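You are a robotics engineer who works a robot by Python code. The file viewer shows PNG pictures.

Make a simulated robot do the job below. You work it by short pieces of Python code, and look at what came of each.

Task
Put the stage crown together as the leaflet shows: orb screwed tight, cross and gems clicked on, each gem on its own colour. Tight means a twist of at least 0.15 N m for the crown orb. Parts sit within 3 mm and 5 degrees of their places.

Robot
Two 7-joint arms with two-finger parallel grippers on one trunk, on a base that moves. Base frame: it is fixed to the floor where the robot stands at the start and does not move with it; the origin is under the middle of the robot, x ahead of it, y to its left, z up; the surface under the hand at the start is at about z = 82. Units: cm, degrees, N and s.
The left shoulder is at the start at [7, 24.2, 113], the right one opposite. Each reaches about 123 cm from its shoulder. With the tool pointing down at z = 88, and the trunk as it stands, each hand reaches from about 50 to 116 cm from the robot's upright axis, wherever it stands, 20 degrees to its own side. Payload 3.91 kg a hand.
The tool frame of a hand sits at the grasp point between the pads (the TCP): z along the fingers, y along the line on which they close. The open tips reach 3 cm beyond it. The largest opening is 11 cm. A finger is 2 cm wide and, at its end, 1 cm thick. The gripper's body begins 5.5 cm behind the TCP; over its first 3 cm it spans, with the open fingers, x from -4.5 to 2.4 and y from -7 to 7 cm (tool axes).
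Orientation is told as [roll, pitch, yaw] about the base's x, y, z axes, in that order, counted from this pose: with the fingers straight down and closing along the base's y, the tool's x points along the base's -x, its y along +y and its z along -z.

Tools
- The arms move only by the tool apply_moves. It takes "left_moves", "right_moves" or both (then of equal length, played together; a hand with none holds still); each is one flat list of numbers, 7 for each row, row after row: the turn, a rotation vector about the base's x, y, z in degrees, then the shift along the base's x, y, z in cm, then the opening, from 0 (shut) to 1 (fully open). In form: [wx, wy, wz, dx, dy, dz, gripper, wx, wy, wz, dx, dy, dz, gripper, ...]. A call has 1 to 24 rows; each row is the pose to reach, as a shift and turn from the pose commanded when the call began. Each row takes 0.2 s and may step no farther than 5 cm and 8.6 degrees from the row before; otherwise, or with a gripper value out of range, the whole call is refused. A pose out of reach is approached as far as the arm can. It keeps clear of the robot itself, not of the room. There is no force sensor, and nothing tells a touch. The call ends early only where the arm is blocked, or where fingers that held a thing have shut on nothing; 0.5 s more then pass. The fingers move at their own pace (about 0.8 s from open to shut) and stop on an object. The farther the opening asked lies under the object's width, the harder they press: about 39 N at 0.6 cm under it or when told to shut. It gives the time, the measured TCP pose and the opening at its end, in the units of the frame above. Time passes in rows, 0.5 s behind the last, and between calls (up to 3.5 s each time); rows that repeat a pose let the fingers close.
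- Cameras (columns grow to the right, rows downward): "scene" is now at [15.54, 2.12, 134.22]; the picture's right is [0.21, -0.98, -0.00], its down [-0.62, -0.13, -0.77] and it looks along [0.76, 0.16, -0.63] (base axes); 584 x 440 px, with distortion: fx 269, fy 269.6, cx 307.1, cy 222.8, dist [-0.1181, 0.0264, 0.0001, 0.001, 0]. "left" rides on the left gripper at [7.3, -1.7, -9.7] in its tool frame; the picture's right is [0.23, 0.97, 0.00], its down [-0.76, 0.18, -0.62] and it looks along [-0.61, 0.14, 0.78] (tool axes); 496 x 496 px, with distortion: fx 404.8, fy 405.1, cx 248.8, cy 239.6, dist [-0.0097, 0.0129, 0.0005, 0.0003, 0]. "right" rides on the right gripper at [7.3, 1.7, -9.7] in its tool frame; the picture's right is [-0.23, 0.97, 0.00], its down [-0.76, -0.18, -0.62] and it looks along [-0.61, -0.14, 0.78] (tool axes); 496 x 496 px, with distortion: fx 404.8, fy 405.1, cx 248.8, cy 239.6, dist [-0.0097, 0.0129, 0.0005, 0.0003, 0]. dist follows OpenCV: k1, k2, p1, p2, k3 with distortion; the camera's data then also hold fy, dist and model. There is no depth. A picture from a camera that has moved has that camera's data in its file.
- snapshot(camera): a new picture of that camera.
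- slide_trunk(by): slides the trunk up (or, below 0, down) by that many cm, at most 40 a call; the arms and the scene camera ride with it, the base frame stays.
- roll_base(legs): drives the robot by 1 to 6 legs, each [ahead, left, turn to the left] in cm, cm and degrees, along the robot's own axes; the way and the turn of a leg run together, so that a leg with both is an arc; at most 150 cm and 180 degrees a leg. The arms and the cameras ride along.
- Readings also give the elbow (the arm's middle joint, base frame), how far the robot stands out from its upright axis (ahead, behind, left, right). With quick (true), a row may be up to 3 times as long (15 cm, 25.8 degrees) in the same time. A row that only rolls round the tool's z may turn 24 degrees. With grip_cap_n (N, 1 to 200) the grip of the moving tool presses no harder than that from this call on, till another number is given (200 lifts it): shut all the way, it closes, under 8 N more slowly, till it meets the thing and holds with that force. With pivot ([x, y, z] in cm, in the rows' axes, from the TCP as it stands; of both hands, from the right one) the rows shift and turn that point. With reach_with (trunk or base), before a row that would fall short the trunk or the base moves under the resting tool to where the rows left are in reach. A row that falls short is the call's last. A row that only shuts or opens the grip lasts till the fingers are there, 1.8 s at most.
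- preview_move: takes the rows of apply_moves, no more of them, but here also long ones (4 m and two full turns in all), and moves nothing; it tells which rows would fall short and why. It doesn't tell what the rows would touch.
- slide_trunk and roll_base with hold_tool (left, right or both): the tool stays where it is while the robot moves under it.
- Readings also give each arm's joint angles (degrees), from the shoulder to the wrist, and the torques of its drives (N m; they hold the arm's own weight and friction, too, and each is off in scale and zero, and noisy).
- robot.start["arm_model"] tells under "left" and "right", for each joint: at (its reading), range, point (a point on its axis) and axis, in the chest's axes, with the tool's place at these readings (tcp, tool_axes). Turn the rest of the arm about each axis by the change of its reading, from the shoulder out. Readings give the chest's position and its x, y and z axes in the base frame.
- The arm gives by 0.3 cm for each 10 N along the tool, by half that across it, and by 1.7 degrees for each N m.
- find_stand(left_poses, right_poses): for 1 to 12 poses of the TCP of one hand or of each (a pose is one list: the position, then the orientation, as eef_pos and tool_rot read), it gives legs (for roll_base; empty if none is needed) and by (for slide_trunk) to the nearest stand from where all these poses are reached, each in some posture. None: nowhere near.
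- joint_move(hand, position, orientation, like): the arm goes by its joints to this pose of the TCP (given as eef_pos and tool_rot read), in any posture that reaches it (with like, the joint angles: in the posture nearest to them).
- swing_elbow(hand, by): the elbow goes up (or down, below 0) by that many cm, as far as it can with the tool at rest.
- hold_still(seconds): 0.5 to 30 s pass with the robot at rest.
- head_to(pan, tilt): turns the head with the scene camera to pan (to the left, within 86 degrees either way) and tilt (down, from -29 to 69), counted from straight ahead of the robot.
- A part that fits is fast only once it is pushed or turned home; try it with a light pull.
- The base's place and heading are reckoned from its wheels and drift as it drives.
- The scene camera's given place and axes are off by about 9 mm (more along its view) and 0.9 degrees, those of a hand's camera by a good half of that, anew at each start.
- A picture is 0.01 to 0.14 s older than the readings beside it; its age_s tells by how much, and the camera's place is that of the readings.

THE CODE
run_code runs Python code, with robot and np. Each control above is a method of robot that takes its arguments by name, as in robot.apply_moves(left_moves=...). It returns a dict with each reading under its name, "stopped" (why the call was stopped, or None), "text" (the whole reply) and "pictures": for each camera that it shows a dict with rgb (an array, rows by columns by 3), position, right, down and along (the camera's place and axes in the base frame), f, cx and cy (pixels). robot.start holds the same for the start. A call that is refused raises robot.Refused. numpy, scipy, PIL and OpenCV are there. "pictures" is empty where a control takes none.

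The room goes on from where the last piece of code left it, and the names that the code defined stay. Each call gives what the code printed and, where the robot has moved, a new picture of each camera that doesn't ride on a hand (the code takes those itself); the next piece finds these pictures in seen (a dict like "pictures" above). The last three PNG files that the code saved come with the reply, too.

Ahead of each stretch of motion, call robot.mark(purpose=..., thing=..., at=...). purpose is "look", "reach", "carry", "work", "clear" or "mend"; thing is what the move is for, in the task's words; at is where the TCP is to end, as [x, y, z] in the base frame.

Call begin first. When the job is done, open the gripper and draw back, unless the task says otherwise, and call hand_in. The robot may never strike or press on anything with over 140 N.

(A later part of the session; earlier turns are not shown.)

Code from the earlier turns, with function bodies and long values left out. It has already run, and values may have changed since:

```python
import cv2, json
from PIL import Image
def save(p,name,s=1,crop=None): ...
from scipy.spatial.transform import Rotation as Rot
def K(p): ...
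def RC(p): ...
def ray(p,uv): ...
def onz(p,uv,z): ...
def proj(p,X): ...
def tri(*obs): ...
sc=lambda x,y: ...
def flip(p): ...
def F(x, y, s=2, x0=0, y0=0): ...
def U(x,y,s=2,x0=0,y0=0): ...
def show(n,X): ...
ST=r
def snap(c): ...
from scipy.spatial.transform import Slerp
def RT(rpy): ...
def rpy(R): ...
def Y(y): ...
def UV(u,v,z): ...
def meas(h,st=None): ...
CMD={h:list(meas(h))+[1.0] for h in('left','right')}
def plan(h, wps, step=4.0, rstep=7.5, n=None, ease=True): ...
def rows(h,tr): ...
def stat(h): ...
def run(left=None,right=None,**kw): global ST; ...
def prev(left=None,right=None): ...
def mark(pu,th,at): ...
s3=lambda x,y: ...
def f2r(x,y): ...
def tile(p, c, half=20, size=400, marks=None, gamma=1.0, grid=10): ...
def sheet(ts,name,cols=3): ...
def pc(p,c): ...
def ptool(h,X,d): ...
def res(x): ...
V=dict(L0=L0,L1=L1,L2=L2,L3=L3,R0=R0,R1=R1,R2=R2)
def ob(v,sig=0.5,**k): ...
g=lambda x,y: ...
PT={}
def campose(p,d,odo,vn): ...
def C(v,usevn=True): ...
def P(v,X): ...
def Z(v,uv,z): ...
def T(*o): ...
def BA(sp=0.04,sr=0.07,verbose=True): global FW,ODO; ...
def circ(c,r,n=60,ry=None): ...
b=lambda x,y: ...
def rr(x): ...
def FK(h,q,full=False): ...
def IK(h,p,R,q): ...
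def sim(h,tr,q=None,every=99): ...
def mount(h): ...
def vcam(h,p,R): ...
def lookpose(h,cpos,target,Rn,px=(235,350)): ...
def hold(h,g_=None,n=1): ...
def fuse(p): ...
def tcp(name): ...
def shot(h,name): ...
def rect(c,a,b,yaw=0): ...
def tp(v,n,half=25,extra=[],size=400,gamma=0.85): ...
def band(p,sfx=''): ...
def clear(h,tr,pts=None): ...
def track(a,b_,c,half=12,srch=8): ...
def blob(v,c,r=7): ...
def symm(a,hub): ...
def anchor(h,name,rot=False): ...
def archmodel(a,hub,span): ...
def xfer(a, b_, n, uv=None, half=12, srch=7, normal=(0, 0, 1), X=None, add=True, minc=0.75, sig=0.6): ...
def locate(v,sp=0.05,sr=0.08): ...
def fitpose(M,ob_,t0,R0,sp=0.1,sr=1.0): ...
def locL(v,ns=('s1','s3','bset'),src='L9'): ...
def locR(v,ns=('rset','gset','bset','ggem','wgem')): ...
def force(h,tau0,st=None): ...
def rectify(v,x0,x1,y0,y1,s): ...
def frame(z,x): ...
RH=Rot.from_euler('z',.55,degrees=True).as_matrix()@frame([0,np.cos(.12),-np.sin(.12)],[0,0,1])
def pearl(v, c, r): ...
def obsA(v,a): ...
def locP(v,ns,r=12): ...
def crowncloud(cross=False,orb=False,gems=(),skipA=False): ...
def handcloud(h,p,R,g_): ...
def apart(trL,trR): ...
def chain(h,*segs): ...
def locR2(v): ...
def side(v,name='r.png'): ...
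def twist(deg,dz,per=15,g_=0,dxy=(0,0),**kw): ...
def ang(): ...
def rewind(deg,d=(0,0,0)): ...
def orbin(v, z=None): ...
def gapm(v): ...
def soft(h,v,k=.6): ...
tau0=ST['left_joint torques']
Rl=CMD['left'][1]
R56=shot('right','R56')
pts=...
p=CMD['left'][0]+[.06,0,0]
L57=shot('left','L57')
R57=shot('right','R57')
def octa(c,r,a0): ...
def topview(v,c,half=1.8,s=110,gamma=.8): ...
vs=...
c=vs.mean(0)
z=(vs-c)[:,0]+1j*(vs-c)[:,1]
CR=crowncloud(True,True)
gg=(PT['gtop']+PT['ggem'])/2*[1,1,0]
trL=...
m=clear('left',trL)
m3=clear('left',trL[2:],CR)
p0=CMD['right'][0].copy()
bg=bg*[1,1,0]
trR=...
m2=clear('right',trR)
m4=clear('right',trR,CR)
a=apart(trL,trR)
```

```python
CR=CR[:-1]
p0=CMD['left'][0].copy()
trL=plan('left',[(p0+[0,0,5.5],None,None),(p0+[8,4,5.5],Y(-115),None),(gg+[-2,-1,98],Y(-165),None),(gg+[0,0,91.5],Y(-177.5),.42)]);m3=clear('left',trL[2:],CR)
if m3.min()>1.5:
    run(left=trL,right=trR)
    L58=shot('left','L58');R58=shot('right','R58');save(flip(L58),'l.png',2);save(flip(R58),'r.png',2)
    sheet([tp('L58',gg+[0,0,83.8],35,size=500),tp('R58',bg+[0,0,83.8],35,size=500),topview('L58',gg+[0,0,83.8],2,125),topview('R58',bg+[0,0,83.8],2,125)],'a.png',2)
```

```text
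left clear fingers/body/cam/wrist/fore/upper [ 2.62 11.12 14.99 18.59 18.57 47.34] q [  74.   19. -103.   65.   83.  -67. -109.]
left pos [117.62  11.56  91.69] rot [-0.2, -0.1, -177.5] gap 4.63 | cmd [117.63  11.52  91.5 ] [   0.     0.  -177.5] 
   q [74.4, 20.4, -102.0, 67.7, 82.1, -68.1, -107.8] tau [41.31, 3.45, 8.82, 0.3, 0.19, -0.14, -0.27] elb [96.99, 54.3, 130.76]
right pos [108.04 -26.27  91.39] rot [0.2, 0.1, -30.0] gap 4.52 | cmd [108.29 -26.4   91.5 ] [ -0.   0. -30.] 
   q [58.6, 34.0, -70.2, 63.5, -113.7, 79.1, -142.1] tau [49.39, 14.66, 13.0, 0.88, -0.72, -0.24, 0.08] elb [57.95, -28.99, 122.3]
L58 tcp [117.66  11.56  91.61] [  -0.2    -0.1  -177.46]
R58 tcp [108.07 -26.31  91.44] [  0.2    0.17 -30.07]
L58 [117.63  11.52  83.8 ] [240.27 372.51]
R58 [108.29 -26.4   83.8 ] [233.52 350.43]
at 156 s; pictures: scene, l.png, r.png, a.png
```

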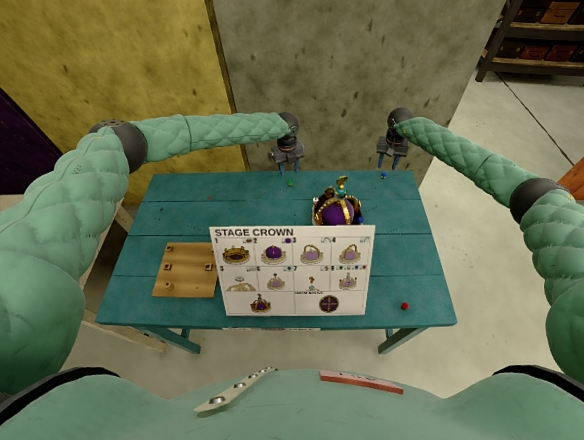

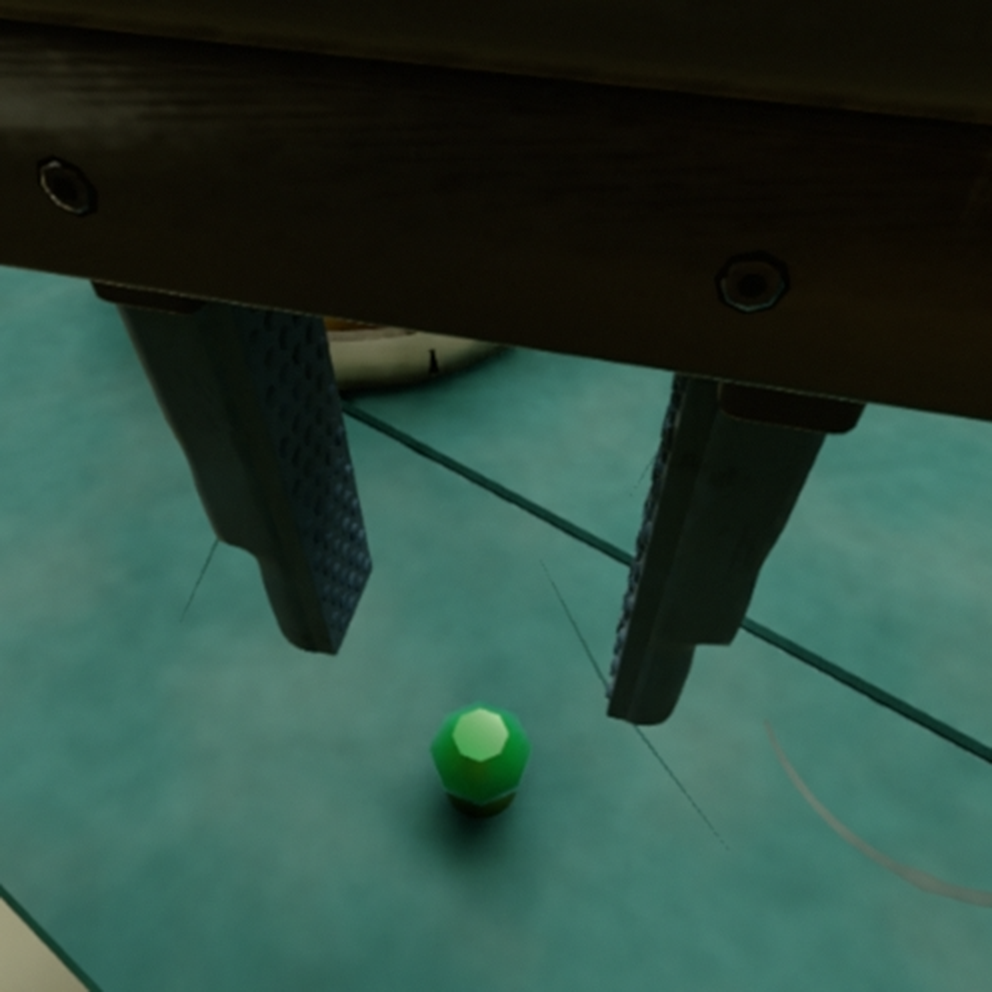

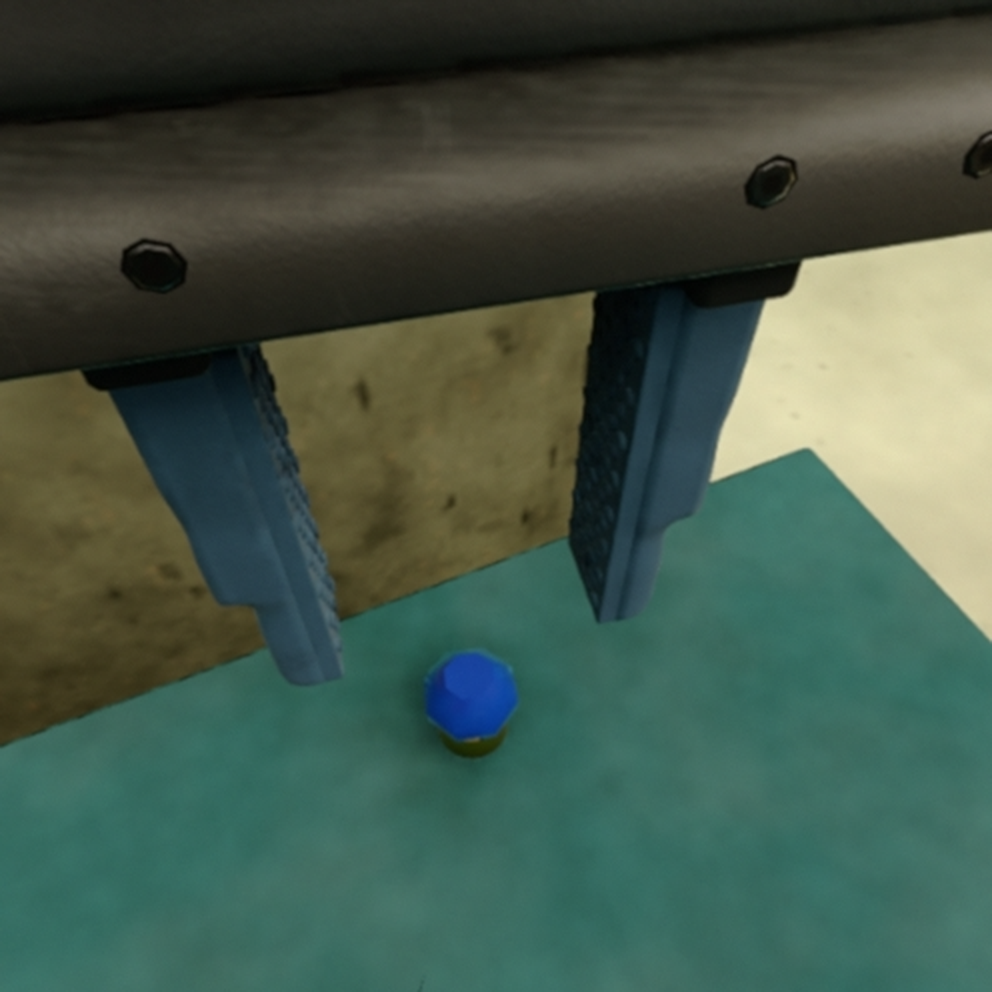

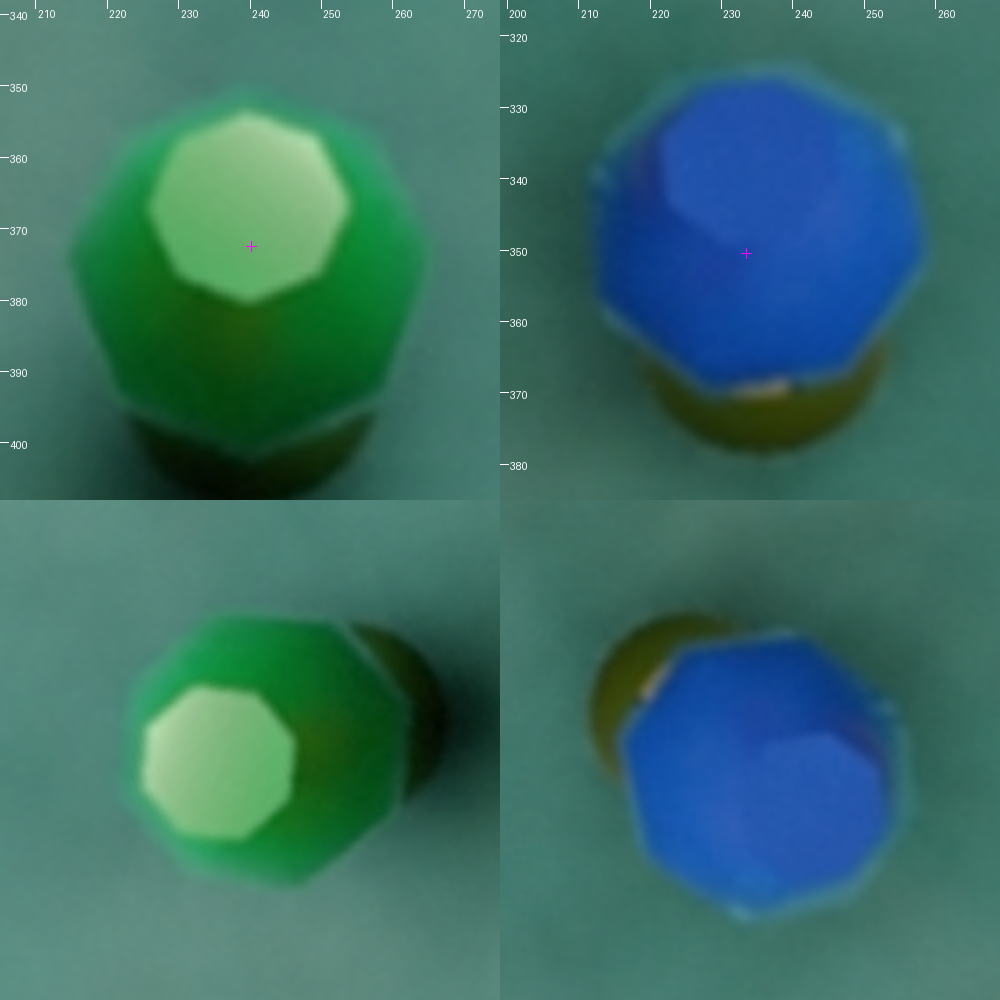

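```python
ZT=84.72
gg=Z('L58',(239.8,366.8),ZT);bg=Z('R58',(234.0,337.8),ZT);print(gg,bg,Z('L58',(239.6,375),83.5),Z('R58',(235,347.5),83.5))
soft('left','L58');soft('right','R58')
pg=gg+[0,0,1.1];pb=bg+[0,0,1.1]
trL=plan('left',[(pg+[0,0,2.5],Y(-185.5),None),(pg,None,None)],step=2);trR=plan('right',[(pb+[0,0,2.5],Y(-35.5),None),(pb,None,None)],step=2)
run(left=trL,right=trR)
L59=shot('left','L59');R59=shot('right','R59')
def gemov(top,a0,R=np.eye(3)):
    return [top+(octa([0,0,0],.6,a0))@R.T,top+octa([0,0,-1.2],1.2,a0)@R.T,top+circ([0,0,-2.68],.9)@R.T]
sheet([tp('L59',gg-[0,0,1],50,gemov(gg,17),600),tp('R59',bg-[0,0,1],50,gemov(bg,32),600),tile(L59,P('L59',gg-[0,0,1])[0].round(),50,600),tile(R59,P('R59',bg-[0,0,1])[0].round(),50,600)],'a.png',2)
for v,x in(('L59',gg),('R59',bg)):t,R=tcp(v);print(R.T@(x-t))
```

```text
[117.76  11.54  84.72] [108.39 -26.56  84.72] [117.63  11.48  83.5 ] [108.46 -26.64  83.5 ]
left pos [117.77  11.45  85.78] rot [0.0, -0.2, 174.3] gap 4.63 | cmd [117.76  11.54  85.82] [  0.    0.  174.5] 
   q [71.2, 17.8, -103.4, 61.8, 82.0, -64.5, -118.4] tau [41.52, 3.02, 7.51, 0.71, 0.11, -0.08, -0.18] elb [95.92, 52.17, 127.38]
right pos [108.36 -26.34  85.73] rot [0.2, 0.2, -35.5] gap 4.52 | cmd [108.39 -26.56  85.82] [  0.    0.  -35.5] 
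   q [56.6, 31.0, -70.6, 57.1, -114.7, 75.2, -139.5] tau [48.78, 13.46, 11.8, 1.81, -0.57, -0.09, -0.22] elb [59.03, -26.87, 119.81]
L59 tcp [117.82  11.47  85.72] [ -0.03  -0.23 174.27]
R59 tcp [108.35 -26.35  85.77] [  0.12   0.18 -35.55]
L59 [117.76  11.54  83.72] [242.64 302.05]
R59 [108.39 -26.56  83.72] [233.44 283.83]
[-0.06 -0.07  1.  ]
[-0.16 -0.15  1.05]
at 157 s; pictures: scene, a.png
```

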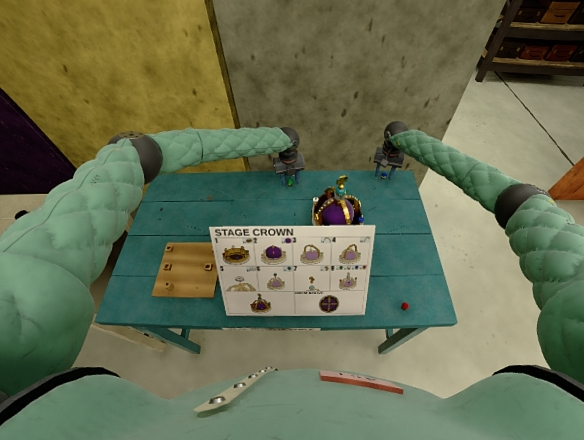

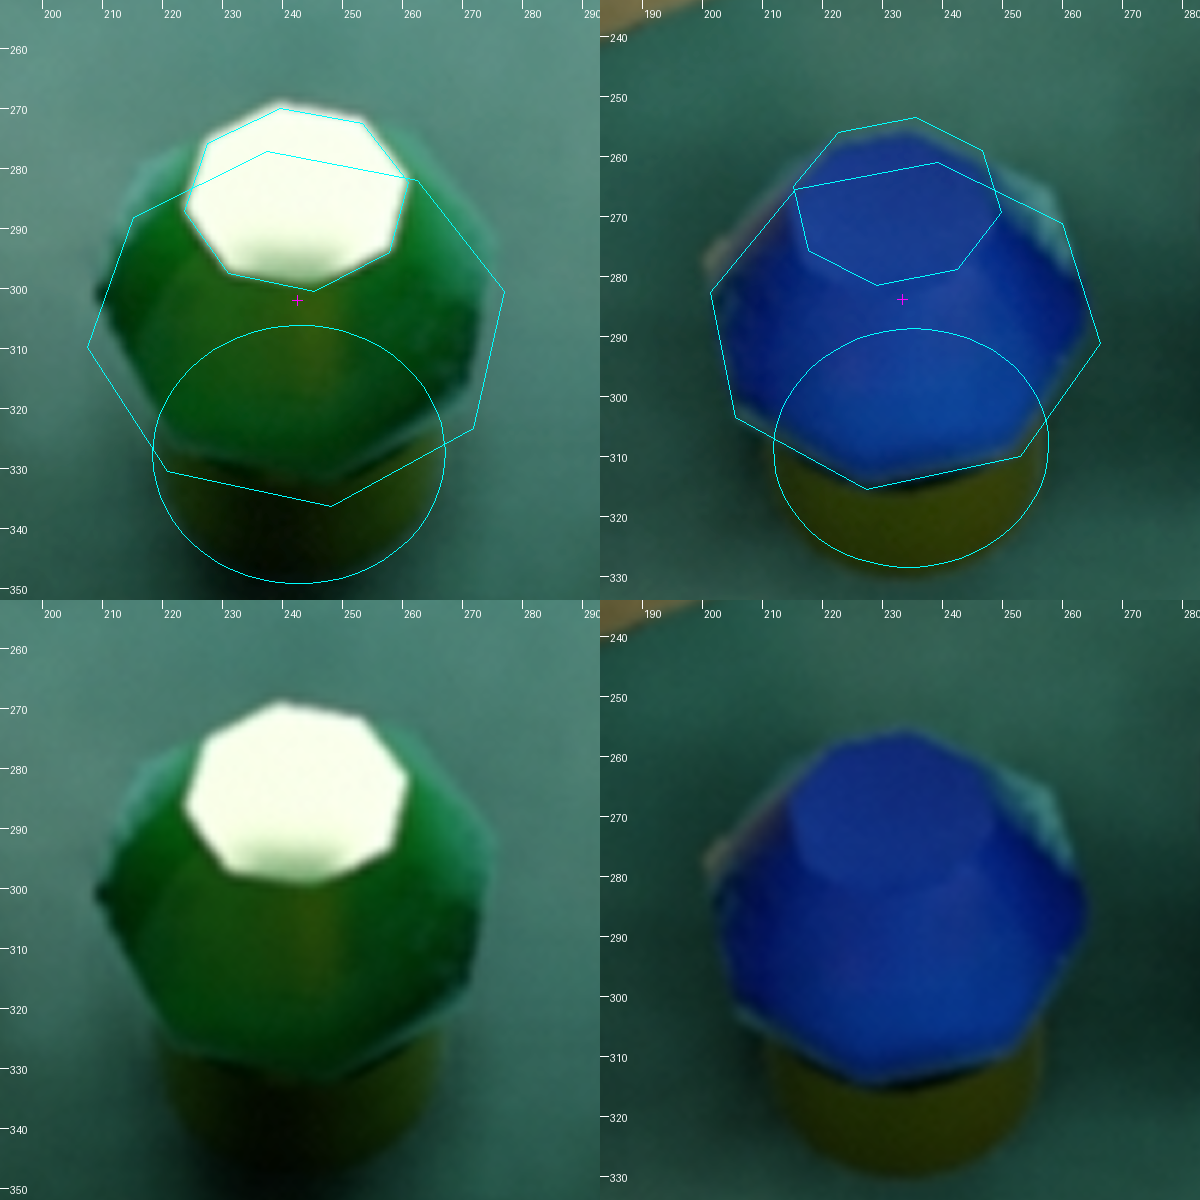

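```python
t,R=tcp('R59');pr=CMD['right'][0]+R@[-.05,-.09,0];Rr=CMD['right'][1]
run(left=hold('left')+hold('left',0),right=[(pr,Rr,.42),(pr,Rr,0)])
L60=shot('left','L60');R60=shot('right','R60')
sheet([tile(L60,(240,305),50,600),tile(R60,(230,290),50,600)],'a.png',2)
if 1.7<ST['left_finger_gap']<2.4:
    p0=CMD['left'][0].copy();pe=PT['gset']+[0,0,3.68+.8+.8]
    tr=plan('left',[(p0+[0,-.3,3],None,None),(np.array([112,0,94]),Y(-195),None),(pe+[2.5,-.5,1.5],Y(-201.95),None),(pe,None,None)],step=3.3)
    m=clear('left',tr+[(pe-[0,0,.9],tr[-1][1],0)],CR);clear('left',tr)
    mark('carry','green gem',pe-[0,0,1.6])
    if m[1:].min()>1.5:
        run(left=tr)
        L61=shot('left','L61');save(flip(L61),'l.png',2)
```

```text
left pos [117.87  11.35  85.82] rot [0.0, -0.2, 174.3] gap 2.01 | cmd [117.76  11.54  85.82] [  0.    0.  174.5] 
   q [71.2, 17.8, -103.4, 61.7, 82.1, -64.6, -118.5] tau [41.34, 1.82, 7.95, -0.15, 0.24, -0.16, -0.23] elb [95.92, 52.17, 127.38]
right pos [108.42 -26.59  85.66] rot [0.3, 0.3, -35.5] gap 2.01 | cmd [108.38 -26.67  85.82] [  0.    0.  -35.5] 
   q [56.7, 30.9, -70.5, 56.8, -114.5, 75.2, -139.8] tau [49.53, 12.78, 11.32, 1.95, -0.64, -0.14, -0.26] elb [59.22, -26.71, 119.99]
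L60 tcp [117.89  11.39  85.8 ] [ -0.05  -0.22 174.27]
R60 tcp [108.37 -26.57  85.71] [  0.24   0.32 -35.57]
left clear fingers/body/cam/wrist/fore/upper [ 0.48  2.35 12.23  4.47  4.19 36.73] q [  74.    7. -104.   69.   80.  -69. -116.]
left clear fingers/body/cam/wrist/fore/upper [29.68 24.7  34.94 23.62 11.99 13.97] q [  75.    7. -104.   70.   81.  -70. -116.]
left pos [102.32  -5.38  93.22] rot [0.0, -0.4, 158.0] gap 2.01 | cmd [102.35  -5.26  93.41] [  0.     0.   158.05] 
   q [75.4, 7.1, -104.6, 71.1, 80.7, -70.0, -115.1] tau [40.22, -2.76, 9.35, 0.69, 0.29, -0.23, -0.29] elb [95.19, 41.46, 130.78]
L61 tcp [102.36  -5.29  93.19] [ -0.09  -0.39 158.  ]
at 161 s; pictures: scene, a.png, l.png
```

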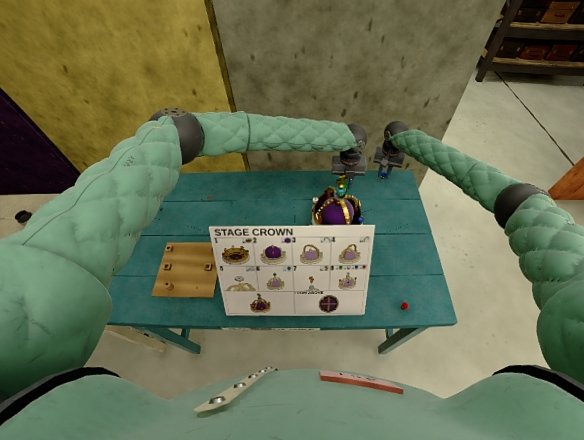

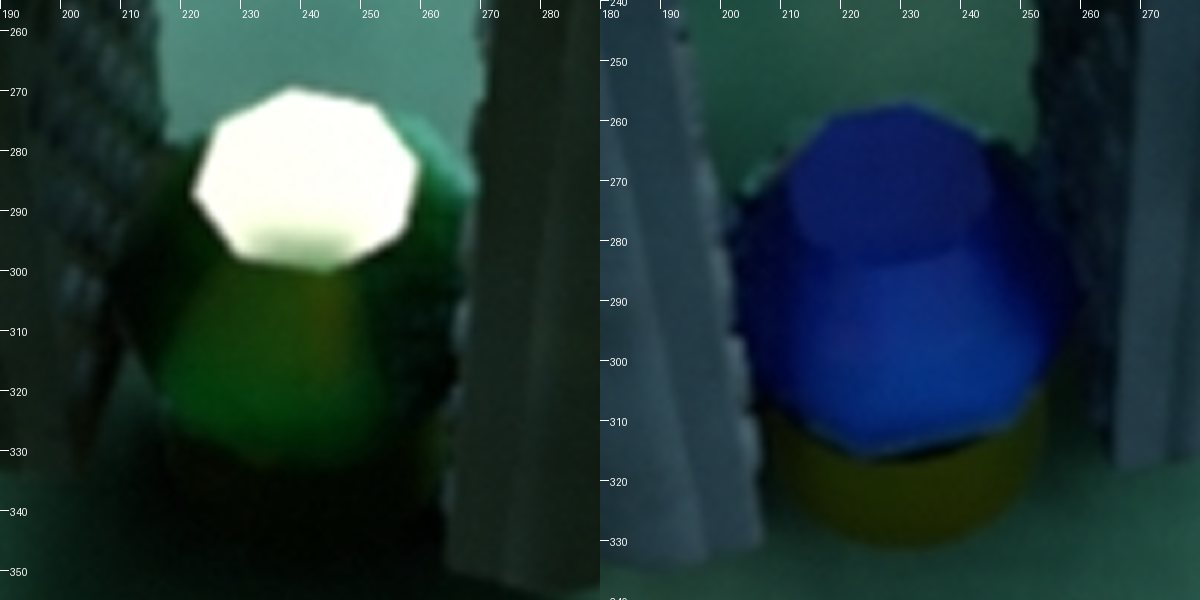

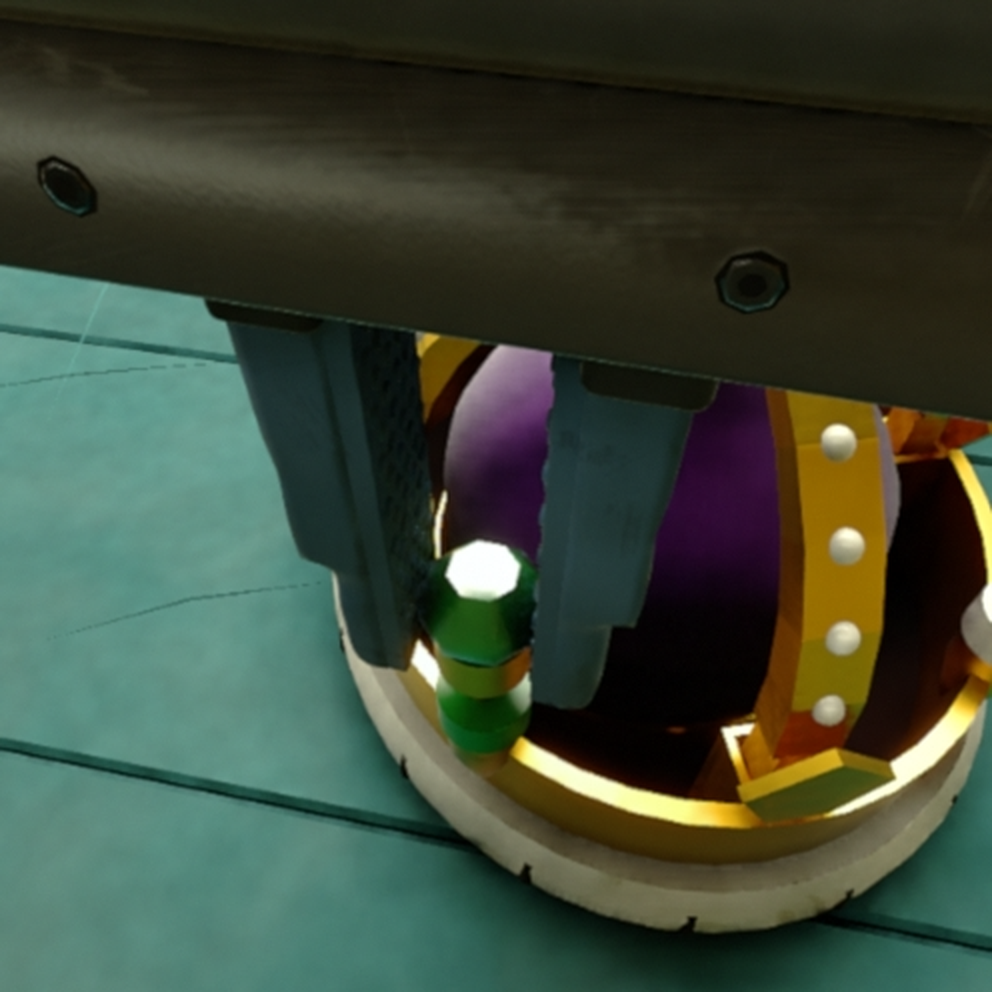

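```python
from scipy.ndimage import map_coordinates,gaussian_filter
def arcfit(v,c,r,span=75,rng=.3,a0=None):
    img=flip(V[v]).astype(float)**.7;q=C(v);d=q['position']-c;a0=np.arctan2(d[1],d[0]) if a0 is None else a0
    a=a0+np.radians(np.linspace(-span,span,50));u=np.c_[np.cos(a),np.sin(a),0*a]
    def smp(X): uv=P(q,X);return np.stack([map_coordinates(img[...,k],[uv[:,1],uv[:,0]],order=1) for k in range(3)],1)
    best=[]
    def sc_(cc): return np.sqrt(np.linalg.norm(smp(cc+u*(r+.045))-smp(cc+u*(r-.045)),axis=1)).mean()
    g_=np.arange(-rng,rng+.01,.04);b_=max(((sc_(c+[x,y,0]),x,y) for x in g_ for y in g_));g_=np.arange(-.04,.041,.01)
    b_=max(((sc_(c+[b_[1]+x,b_[2]+y,0]),b_[1]+x,b_[2]+y) for x in g_ for y in g_))
    return c+[b_[1],b_[2],0],b_[0]
print([(r_,arcfit('L25',PT['rset'],r_,180,.12)) for r_ in(.94,.97,1.0,1.03)])
t,R=tcp('L61');print([(r_,arcfit('L61',t+R@[0,0,3.75],r_,80,.2)) for r_ in(.84,.87,.9,.93)])
t,R=tcp('R60');print([(r_,arcfit('R60',t+R@[0,0,3.68],r_,80,.2)) for r_ in(.84,.87,.9,.93)])
def align(v,n,zb,rc=.88,rs=.99,name='a.png'):
    t,R=tcp(v);cg,s1=arcfit(v,t+R@[0,0,zb],rc,70,.24);cs,s2=arcfit(v,PT[n],rs,85,.24)
    print('collar',cg,R.T@(cg-t),'setting',cs,cs-PT[n],'need',cs-cg,round(s1,2),round(s2,2))
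    c=P(v,cg)[0].round();sheet([tile(V[v],c,60,600,[P(v,circ(cg,rc)),P(v,circ(cs,rs)),P(v,circ(cg+[0,0,2.68],.58))],gamma=.8),tile(V[v],c,60,600,gamma=.8)],name,2);return cg,cs
cg,cs=align('L61','gset',3.75)
```

```text
[(0.94, (array([88.67,  6.31, 88.15]), np.float64(4.3610465248912))), (0.97, (array([88.67,  6.3 , 88.15]), np.float64(4.594183297073841))), (1.0, (array([88.66,  6.29, 88.15]), np.float64(4.358072139445772))), (1.03, (array([88.64,  6.29, 88.15]), np.float64(3.7445537666789717)))]
[(0.84, (array([102.32,  -5.26,  89.44]), np.float64(4.116898375899681))), (0.87, (array([102.28,  -5.26,  89.44]), np.float64(4.099069092042644))), (0.9, (array([102.24,  -5.25,  89.44]), np.float64(4.0053201692838325))), (0.93, (array([102.2 ,  -5.23,  89.44]), np.float64(3.844737386396172)))]
[(0.84, (array([108.38, -26.51,  82.03]), np.float64(2.3905706993673035))), (0.87, (array([108.4 , -26.54,  82.03]), np.float64(2.397204573459884))), (0.9, (array([108.44, -26.55,  82.03]), np.float64(2.4229221190909063))), (0.93, (array([108.47, -26.57,  82.03]), np.float64(2.481661741823193)))]
collar [102.26  -5.26  89.44] [-0.08  0.01  3.75] setting [102.19  -5.25  88.13] [-0.16  0.01  0.  ] need [-0.07  0.01 -1.31] 4.01 3.04
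at 161 s; pictures: a.png
```

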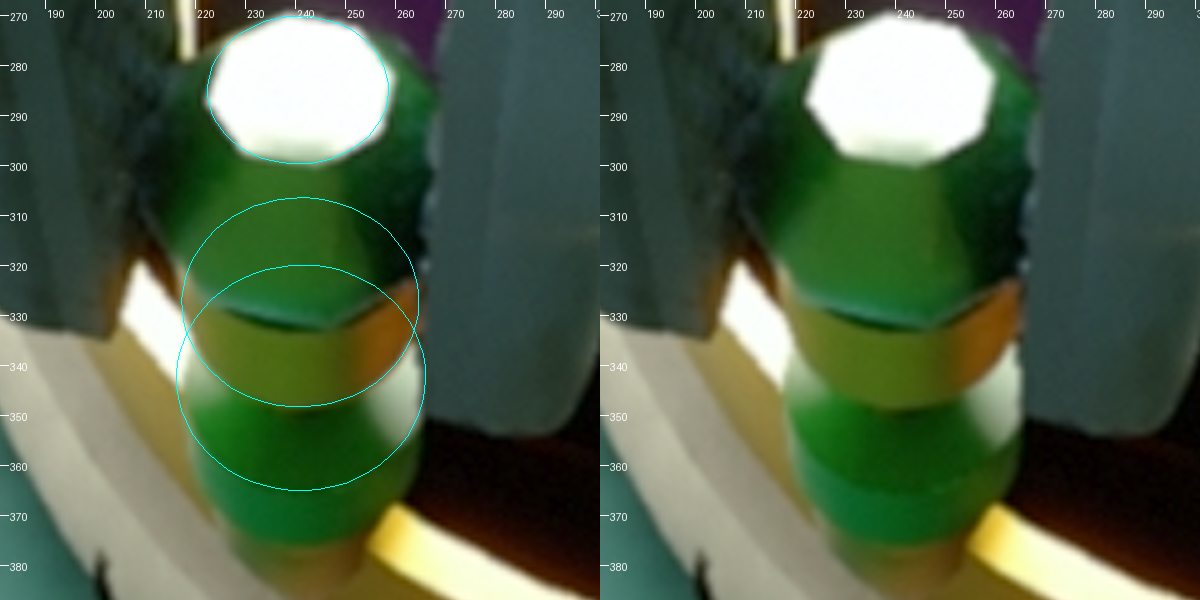

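```python
tau0=ST['left_joint torques'];p0=CMD['left'][0].copy();Rl=CMD['left'][1]
run(left=[(p0+[-.04,0.02,-z],Rl,0) for z in(.35,.7)]);print(force('left',tau0))
L62=shot('left','L62');cg,cs=align('L62','gset',3.75,.87,.96);print(track('L61','L62',(240,285),20))
```

```text
left pos [102.3   -5.38  92.66] rot [0.0, -0.3, 158.0] gap 2.01 | cmd [102.31  -5.24  92.71] [  0.     0.   158.05] 
   q [75.1, 7.1, -104.7, 71.0, 80.4, -69.7, -115.0] tau [37.74, -3.27, 8.16, 1.32, 0.48, -0.18, -0.2] elb [94.77, 41.61, 130.68]
[1.12 0.26 2.65]
L62 tcp [102.31  -5.33  92.61] [ -0.07  -0.24 158.06]
collar [102.25  -5.3   88.86] [-0.05  0.    3.75] setting [102.31  -5.33  88.13] [-0.04 -0.07  0.  ] need [ 0.06 -0.04 -0.74] 3.48 3.16
(array([-0.03,  0.02]), np.float32(0.9975716))
at 161 s; pictures: scene, a.png
```

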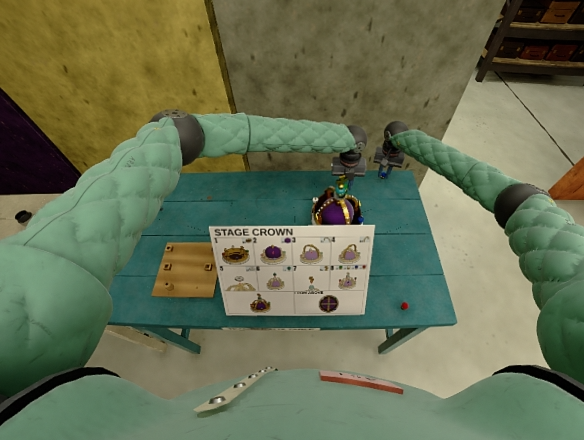

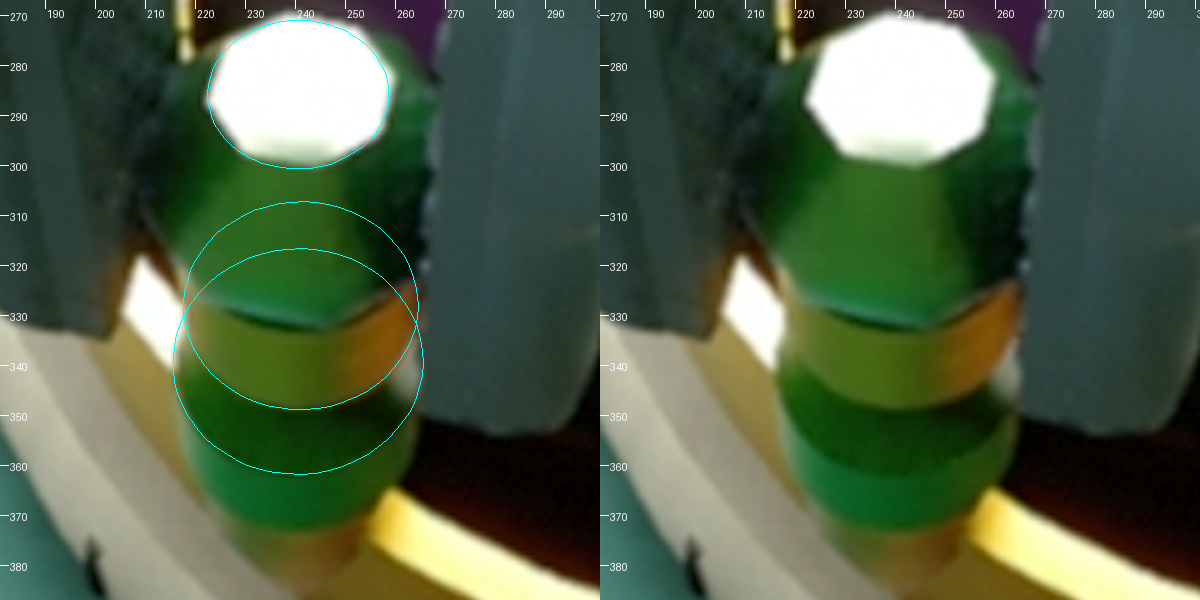

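```python
p0=CMD['left'][0].copy();mark('work','green gem',p0-[0,0,.8])
run(left=[(p0+[.06,-.04,-z],Rl,0) for z in(.15,.45,.7)]);print(force('left',tau0))
L63=shot('left','L63');cg,cs=align('L63','gset',3.75,.87,.96);print(track('L61','L63',(240,285),20))
```

```text
left pos [102.4   -5.47  92.01] rot [-0.2, -0.2, 158.0] gap 2.01 | cmd [102.37  -5.28  92.01] [  0.     0.   158.05] 
   q [74.7, 6.7, -104.7, 70.1, 80.2, -69.5, -115.5] tau [38.32, -3.43, 8.52, 1.12, 0.57, 0.1, -0.26] elb [94.6, 41.39, 129.93]
[0.81 1.27 2.59]
L63 tcp [102.47  -5.4   91.94] [ -0.24  -0.19 157.99]
collar [102.4   -5.34  88.19] [-0.08 -0.01  3.75] setting [102.28  -5.38  88.13] [-0.07 -0.12  0.  ] need [-0.12 -0.04 -0.06] 3.22 3.28
(array([0.11, 0.03]), np.float32(0.9964656))
at 162 s; pictures: scene, a.png
```

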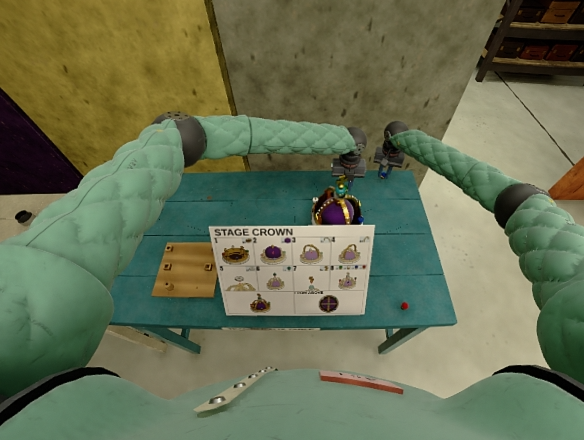

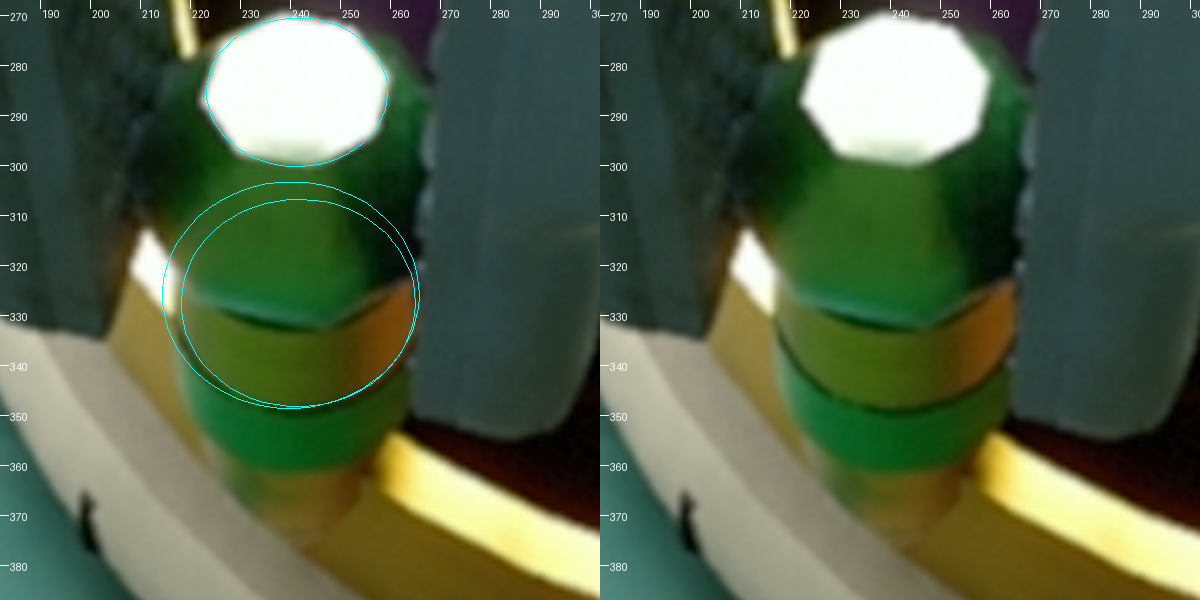

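```python
def presspull(h,thing,tag,tau0,c,down=.75,up=.33):
    p0=CMD[h][0].copy();R_=CMD[h][1];k=h[0].upper()
    mark('work',thing,p0)
    run(**{h:[(p0-[0,0,down/2],R_,0),(p0-[0,0,down],R_,0)]});print('press',force(h,tau0));shot(h,k+tag+'a')
    run(**{h:[(p0-[0,0,.2],R_,0),(p0+[0,0,up],R_,0)]});print('pull',force(h,tau0));shot(h,k+tag+'b')
    a,b_=k+tag+'a',k+tag+'b'
    print('setting vs hand',track(a,b_,c,14))
    sheet([tile(V[v],c,45,600,gamma=.8) for v in(a,b_)],'a.png',2)
    save(np.clip(128+2*(flip(V[a]).astype(int)-flip(V[b_])),0,255).astype(np.uint8),'d.png',1.5)
    return p0
pS=presspull('left','green gem','64',tau0,(241,362));print('seam',track('L64a','L64b',(100,392),14),'ermine',track('L64a','L64b',(262,437),14))
```

```text
left pos [102.4   -5.47  92.  ] rot [-0.2, -0.1, 158.0] gap 2.01 | cmd [102.37  -5.28  91.26] [  0.     0.   158.05] 
   q [74.5, 6.5, -104.6, 69.7, 80.1, -69.6, -115.7] tau [29.77, -5.56, 3.67, 1.63, 0.6, 1.04, -0.26] elb [94.77, 41.14, 129.72]
press [ 1.38  5.53 15.59]
L64a tcp [102.47  -5.41  91.94] [ -0.29  -0.12 158.01]
left pos [102.45  -5.48  92.01] rot [-0.3, -0.2, 158.0] gap 2.01 | cmd [102.37  -5.28  92.34] [  0.     0.   158.05] 
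   q [74.6, 6.7, -104.5, 70.1, 80.0, -69.8, -115.5] tau [41.42, -4.96, 10.73, 2.44, 0.7, 0.11, -0.11] elb [95.15, 41.4, 130.09]
pull [ 2.07  1.48 -2.43]
L64b tcp [102.45  -5.48  91.93] [ -0.32  -0.24 157.91]
setting vs hand (array([-0.14,  0.1 ]), np.float32(0.99708503))
seam (array([-2.47,  0.11]), np.float32(0.9962671)) ermine (array([-0.41,  0.42]), np.float32(0.9871233))
at 164 s; pictures: scene, a.png, d.png
```

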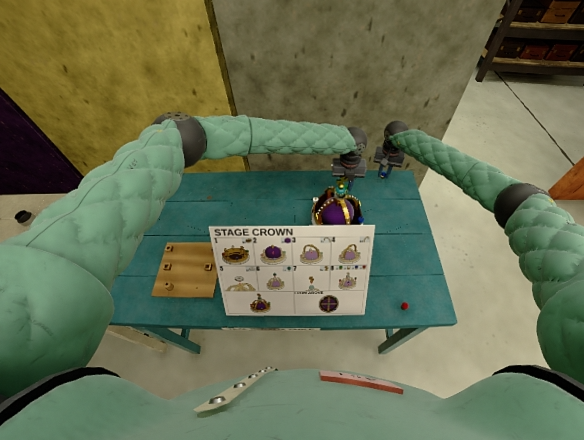

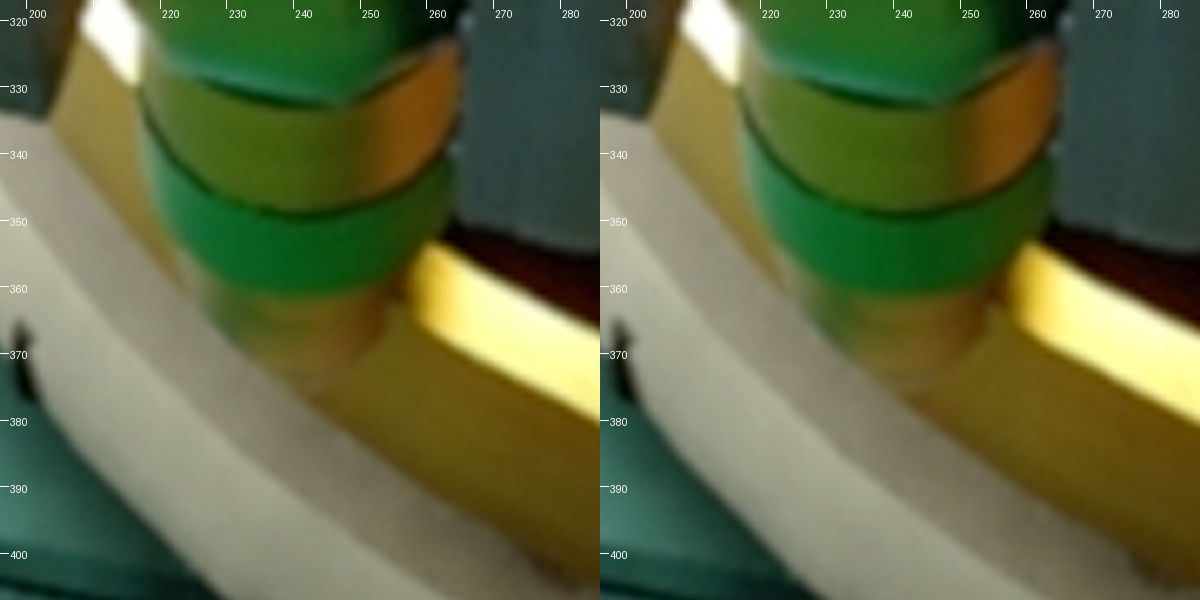

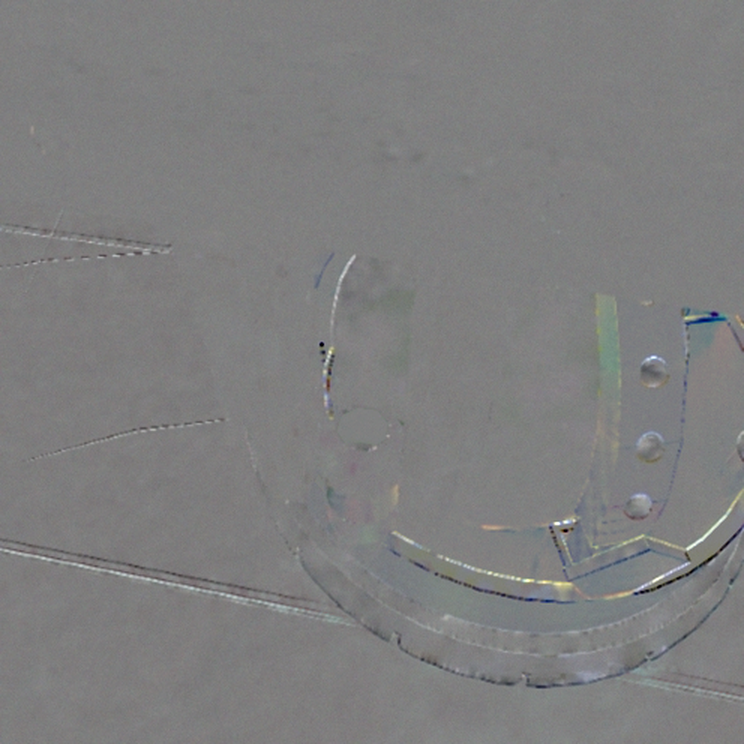

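```python
p=CMD['left'][0]+[0,0,.3]
run(left=[(p,Rl,0)]);print(force('left',tau0));shot('left','L64c')
print('setting vs hand',track('L64a','L64c',(241,362),14),'scratch',track('L64a','L64c',(95,297),20))
sheet([tile(V[v],(241,362),45,600,gamma=.8) for v in('L64a','L64c')],'a.png',2)
```

```text
left pos [102.24  -5.46  92.61] rot [0.1, -0.2, 158.1] gap 2.01 | cmd [102.37  -5.28  92.64] [  0.     0.   158.05] 
   q [74.8, 7.0, -104.3, 70.7, 80.0, -69.9, -115.2] tau [39.06, -2.74, 9.01, 1.07, 0.51, -0.34, -0.3] elb [94.73, 41.83, 130.22]
[ 0.94 -0.5   0.57]
L64c tcp [102.25  -5.45  92.6 ] [  0.03  -0.16 158.08]
setting vs hand (array([-0.62,  7.33]), np.float32(0.98385686)) scratch (array([-9.61, 12.36]), np.float32(0.9185589))
at 164 s; pictures: scene, a.png
```

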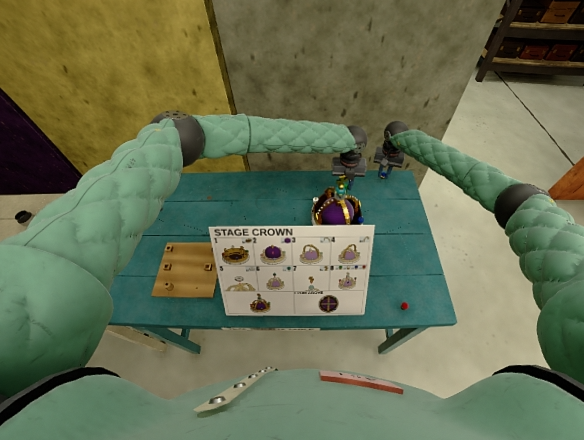

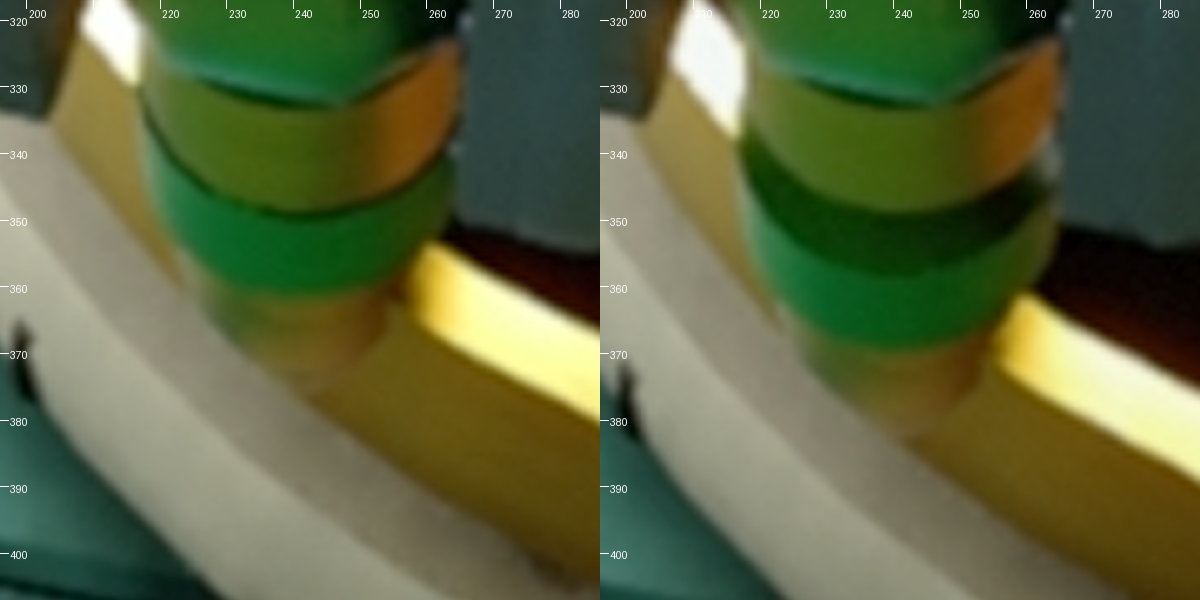

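```python
p=CMD['left'][0]+[0,0,.9];mark('mend','green gem',p)
run(left=[(p-[0,0,.4],Rl,0),(p,Rl,0)]);print(force('left',tau0))
L65=shot('left','L65');cg,cs=align('L65','gset',3.80,.87,.92)
```

```text
left pos [102.39  -5.46  93.25] rot [-0.1, -0.4, 158.0] gap 2.01 | cmd [102.37  -5.28  93.54] [  0.     0.   158.05] 
   q [75.2, 7.2, -103.9, 71.2, 80.3, -70.5, -115.2] tau [40.2, -1.81, 9.35, 0.48, 0.27, -0.19, -0.27] elb [95.01, 41.98, 130.6]
[-0.39 -0.1   0.18]
L65 tcp [102.44  -5.37  93.29] [ -0.11  -0.38 158.01]
collar [102.33  -5.33  89.49] [-0.09  0.01  3.8 ] setting [102.3   -5.39  88.13] [-0.05 -0.13  0.  ] need [-0.03 -0.07 -1.36] 4.38 2.53
at 165 s; pictures: scene, a.png
```

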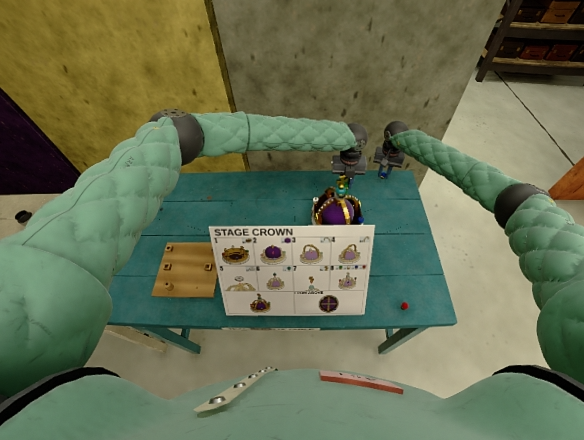

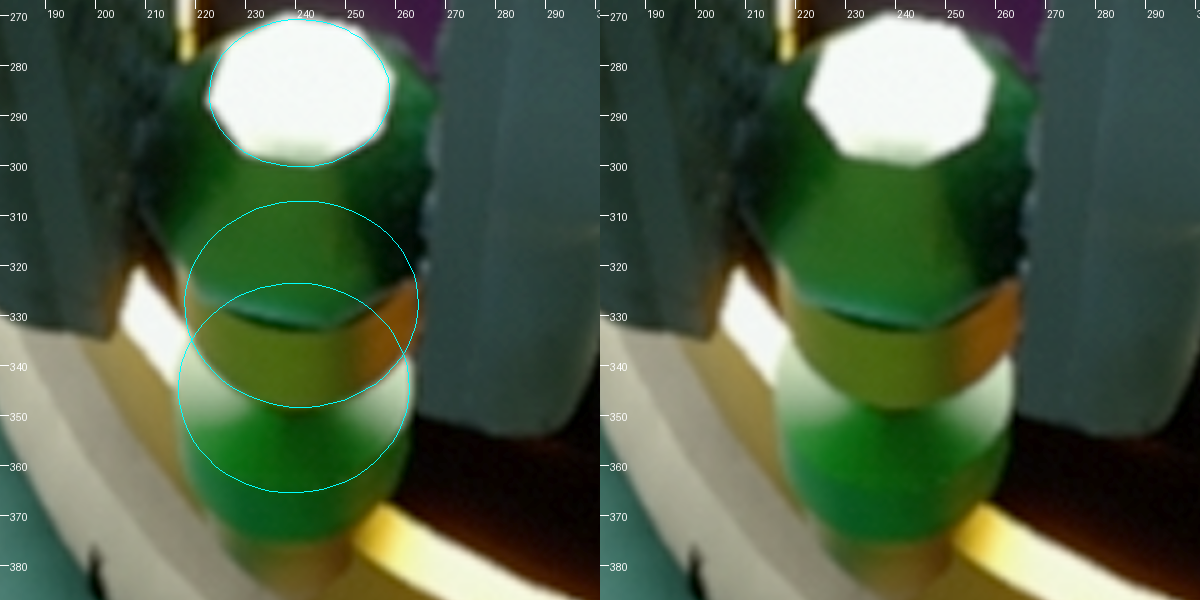

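```python
tau0=ST['left_joint torques'];p0=CMD['left'][0].copy();mark('mend','green gem',p0-[0,0,1.5])
run(left=[(p0+[-.03,-.05,-z],Rl,0) for z in(.45,.85,1.2,1.53)]);print(force('left',tau0))
L66=shot('left','L66');e=track('L64a','L66',(241,362),14);print(e)
if abs(e[0][1])<2:
    pS=presspull('left','green gem','67',tau0,(241,362),down=.9,up=.33);print(track('L64a','L67a',(241,362),14))
```

```text
left pos [102.38  -5.44  91.96] rot [-0.2, -0.4, 158.0] gap 2.01 | cmd [102.34  -5.33  92.01] [  0.     0.   158.05] 
   q [74.6, 6.6, -104.8, 69.9, 80.3, -69.4, -115.5] tau [37.74, -2.49, 7.83, 0.34, 0.08, 0.0, -0.24] elb [94.72, 41.49, 130.13]
[-0.35  1.09  3.96]
L66 tcp [102.39  -5.43  91.98] [ -0.21  -0.34 158.02]
(array([-0.07,  0.1 ]), np.float32(0.99789953))
left pos [102.38  -5.45  91.96] rot [-0.3, -0.3, 158.1] gap 2.01 | cmd [102.34  -5.33  91.11] [  0.     0.   158.05] 
   q [74.4, 6.2, -104.7, 69.1, 80.4, -69.6, -115.9] tau [29.52, -3.1, 3.42, -1.12, -0.35, 1.48, -0.19] elb [94.45, 40.96, 129.83]
press [-3.07  7.33 18.86]
L67a tcp [102.4   -5.44  91.98] [ -0.31  -0.31 158.09]
left pos [102.42  -5.48  91.96] rot [-0.3, -0.4, 158.0] gap 2.01 | cmd [102.34  -5.33  92.34] [  0.     0.   158.05] 
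   q [74.5, 6.5, -104.5, 69.6, 80.3, -69.7, -115.8] tau [42.68, -1.78, 10.48, -0.75, -0.45, 0.49, -0.23] elb [94.81, 41.26, 129.64]
pull [-3.29  2.89 -0.13]
L67b tcp [102.45  -5.51  91.92] [ -0.27  -0.36 158.01]
setting vs hand (array([-0.14,  0.09]), np.float32(0.9964866))
(array([-0.15,  0.16]), np.float32(0.99721026))
at 167 s; pictures: scene, a.png, d.png
```

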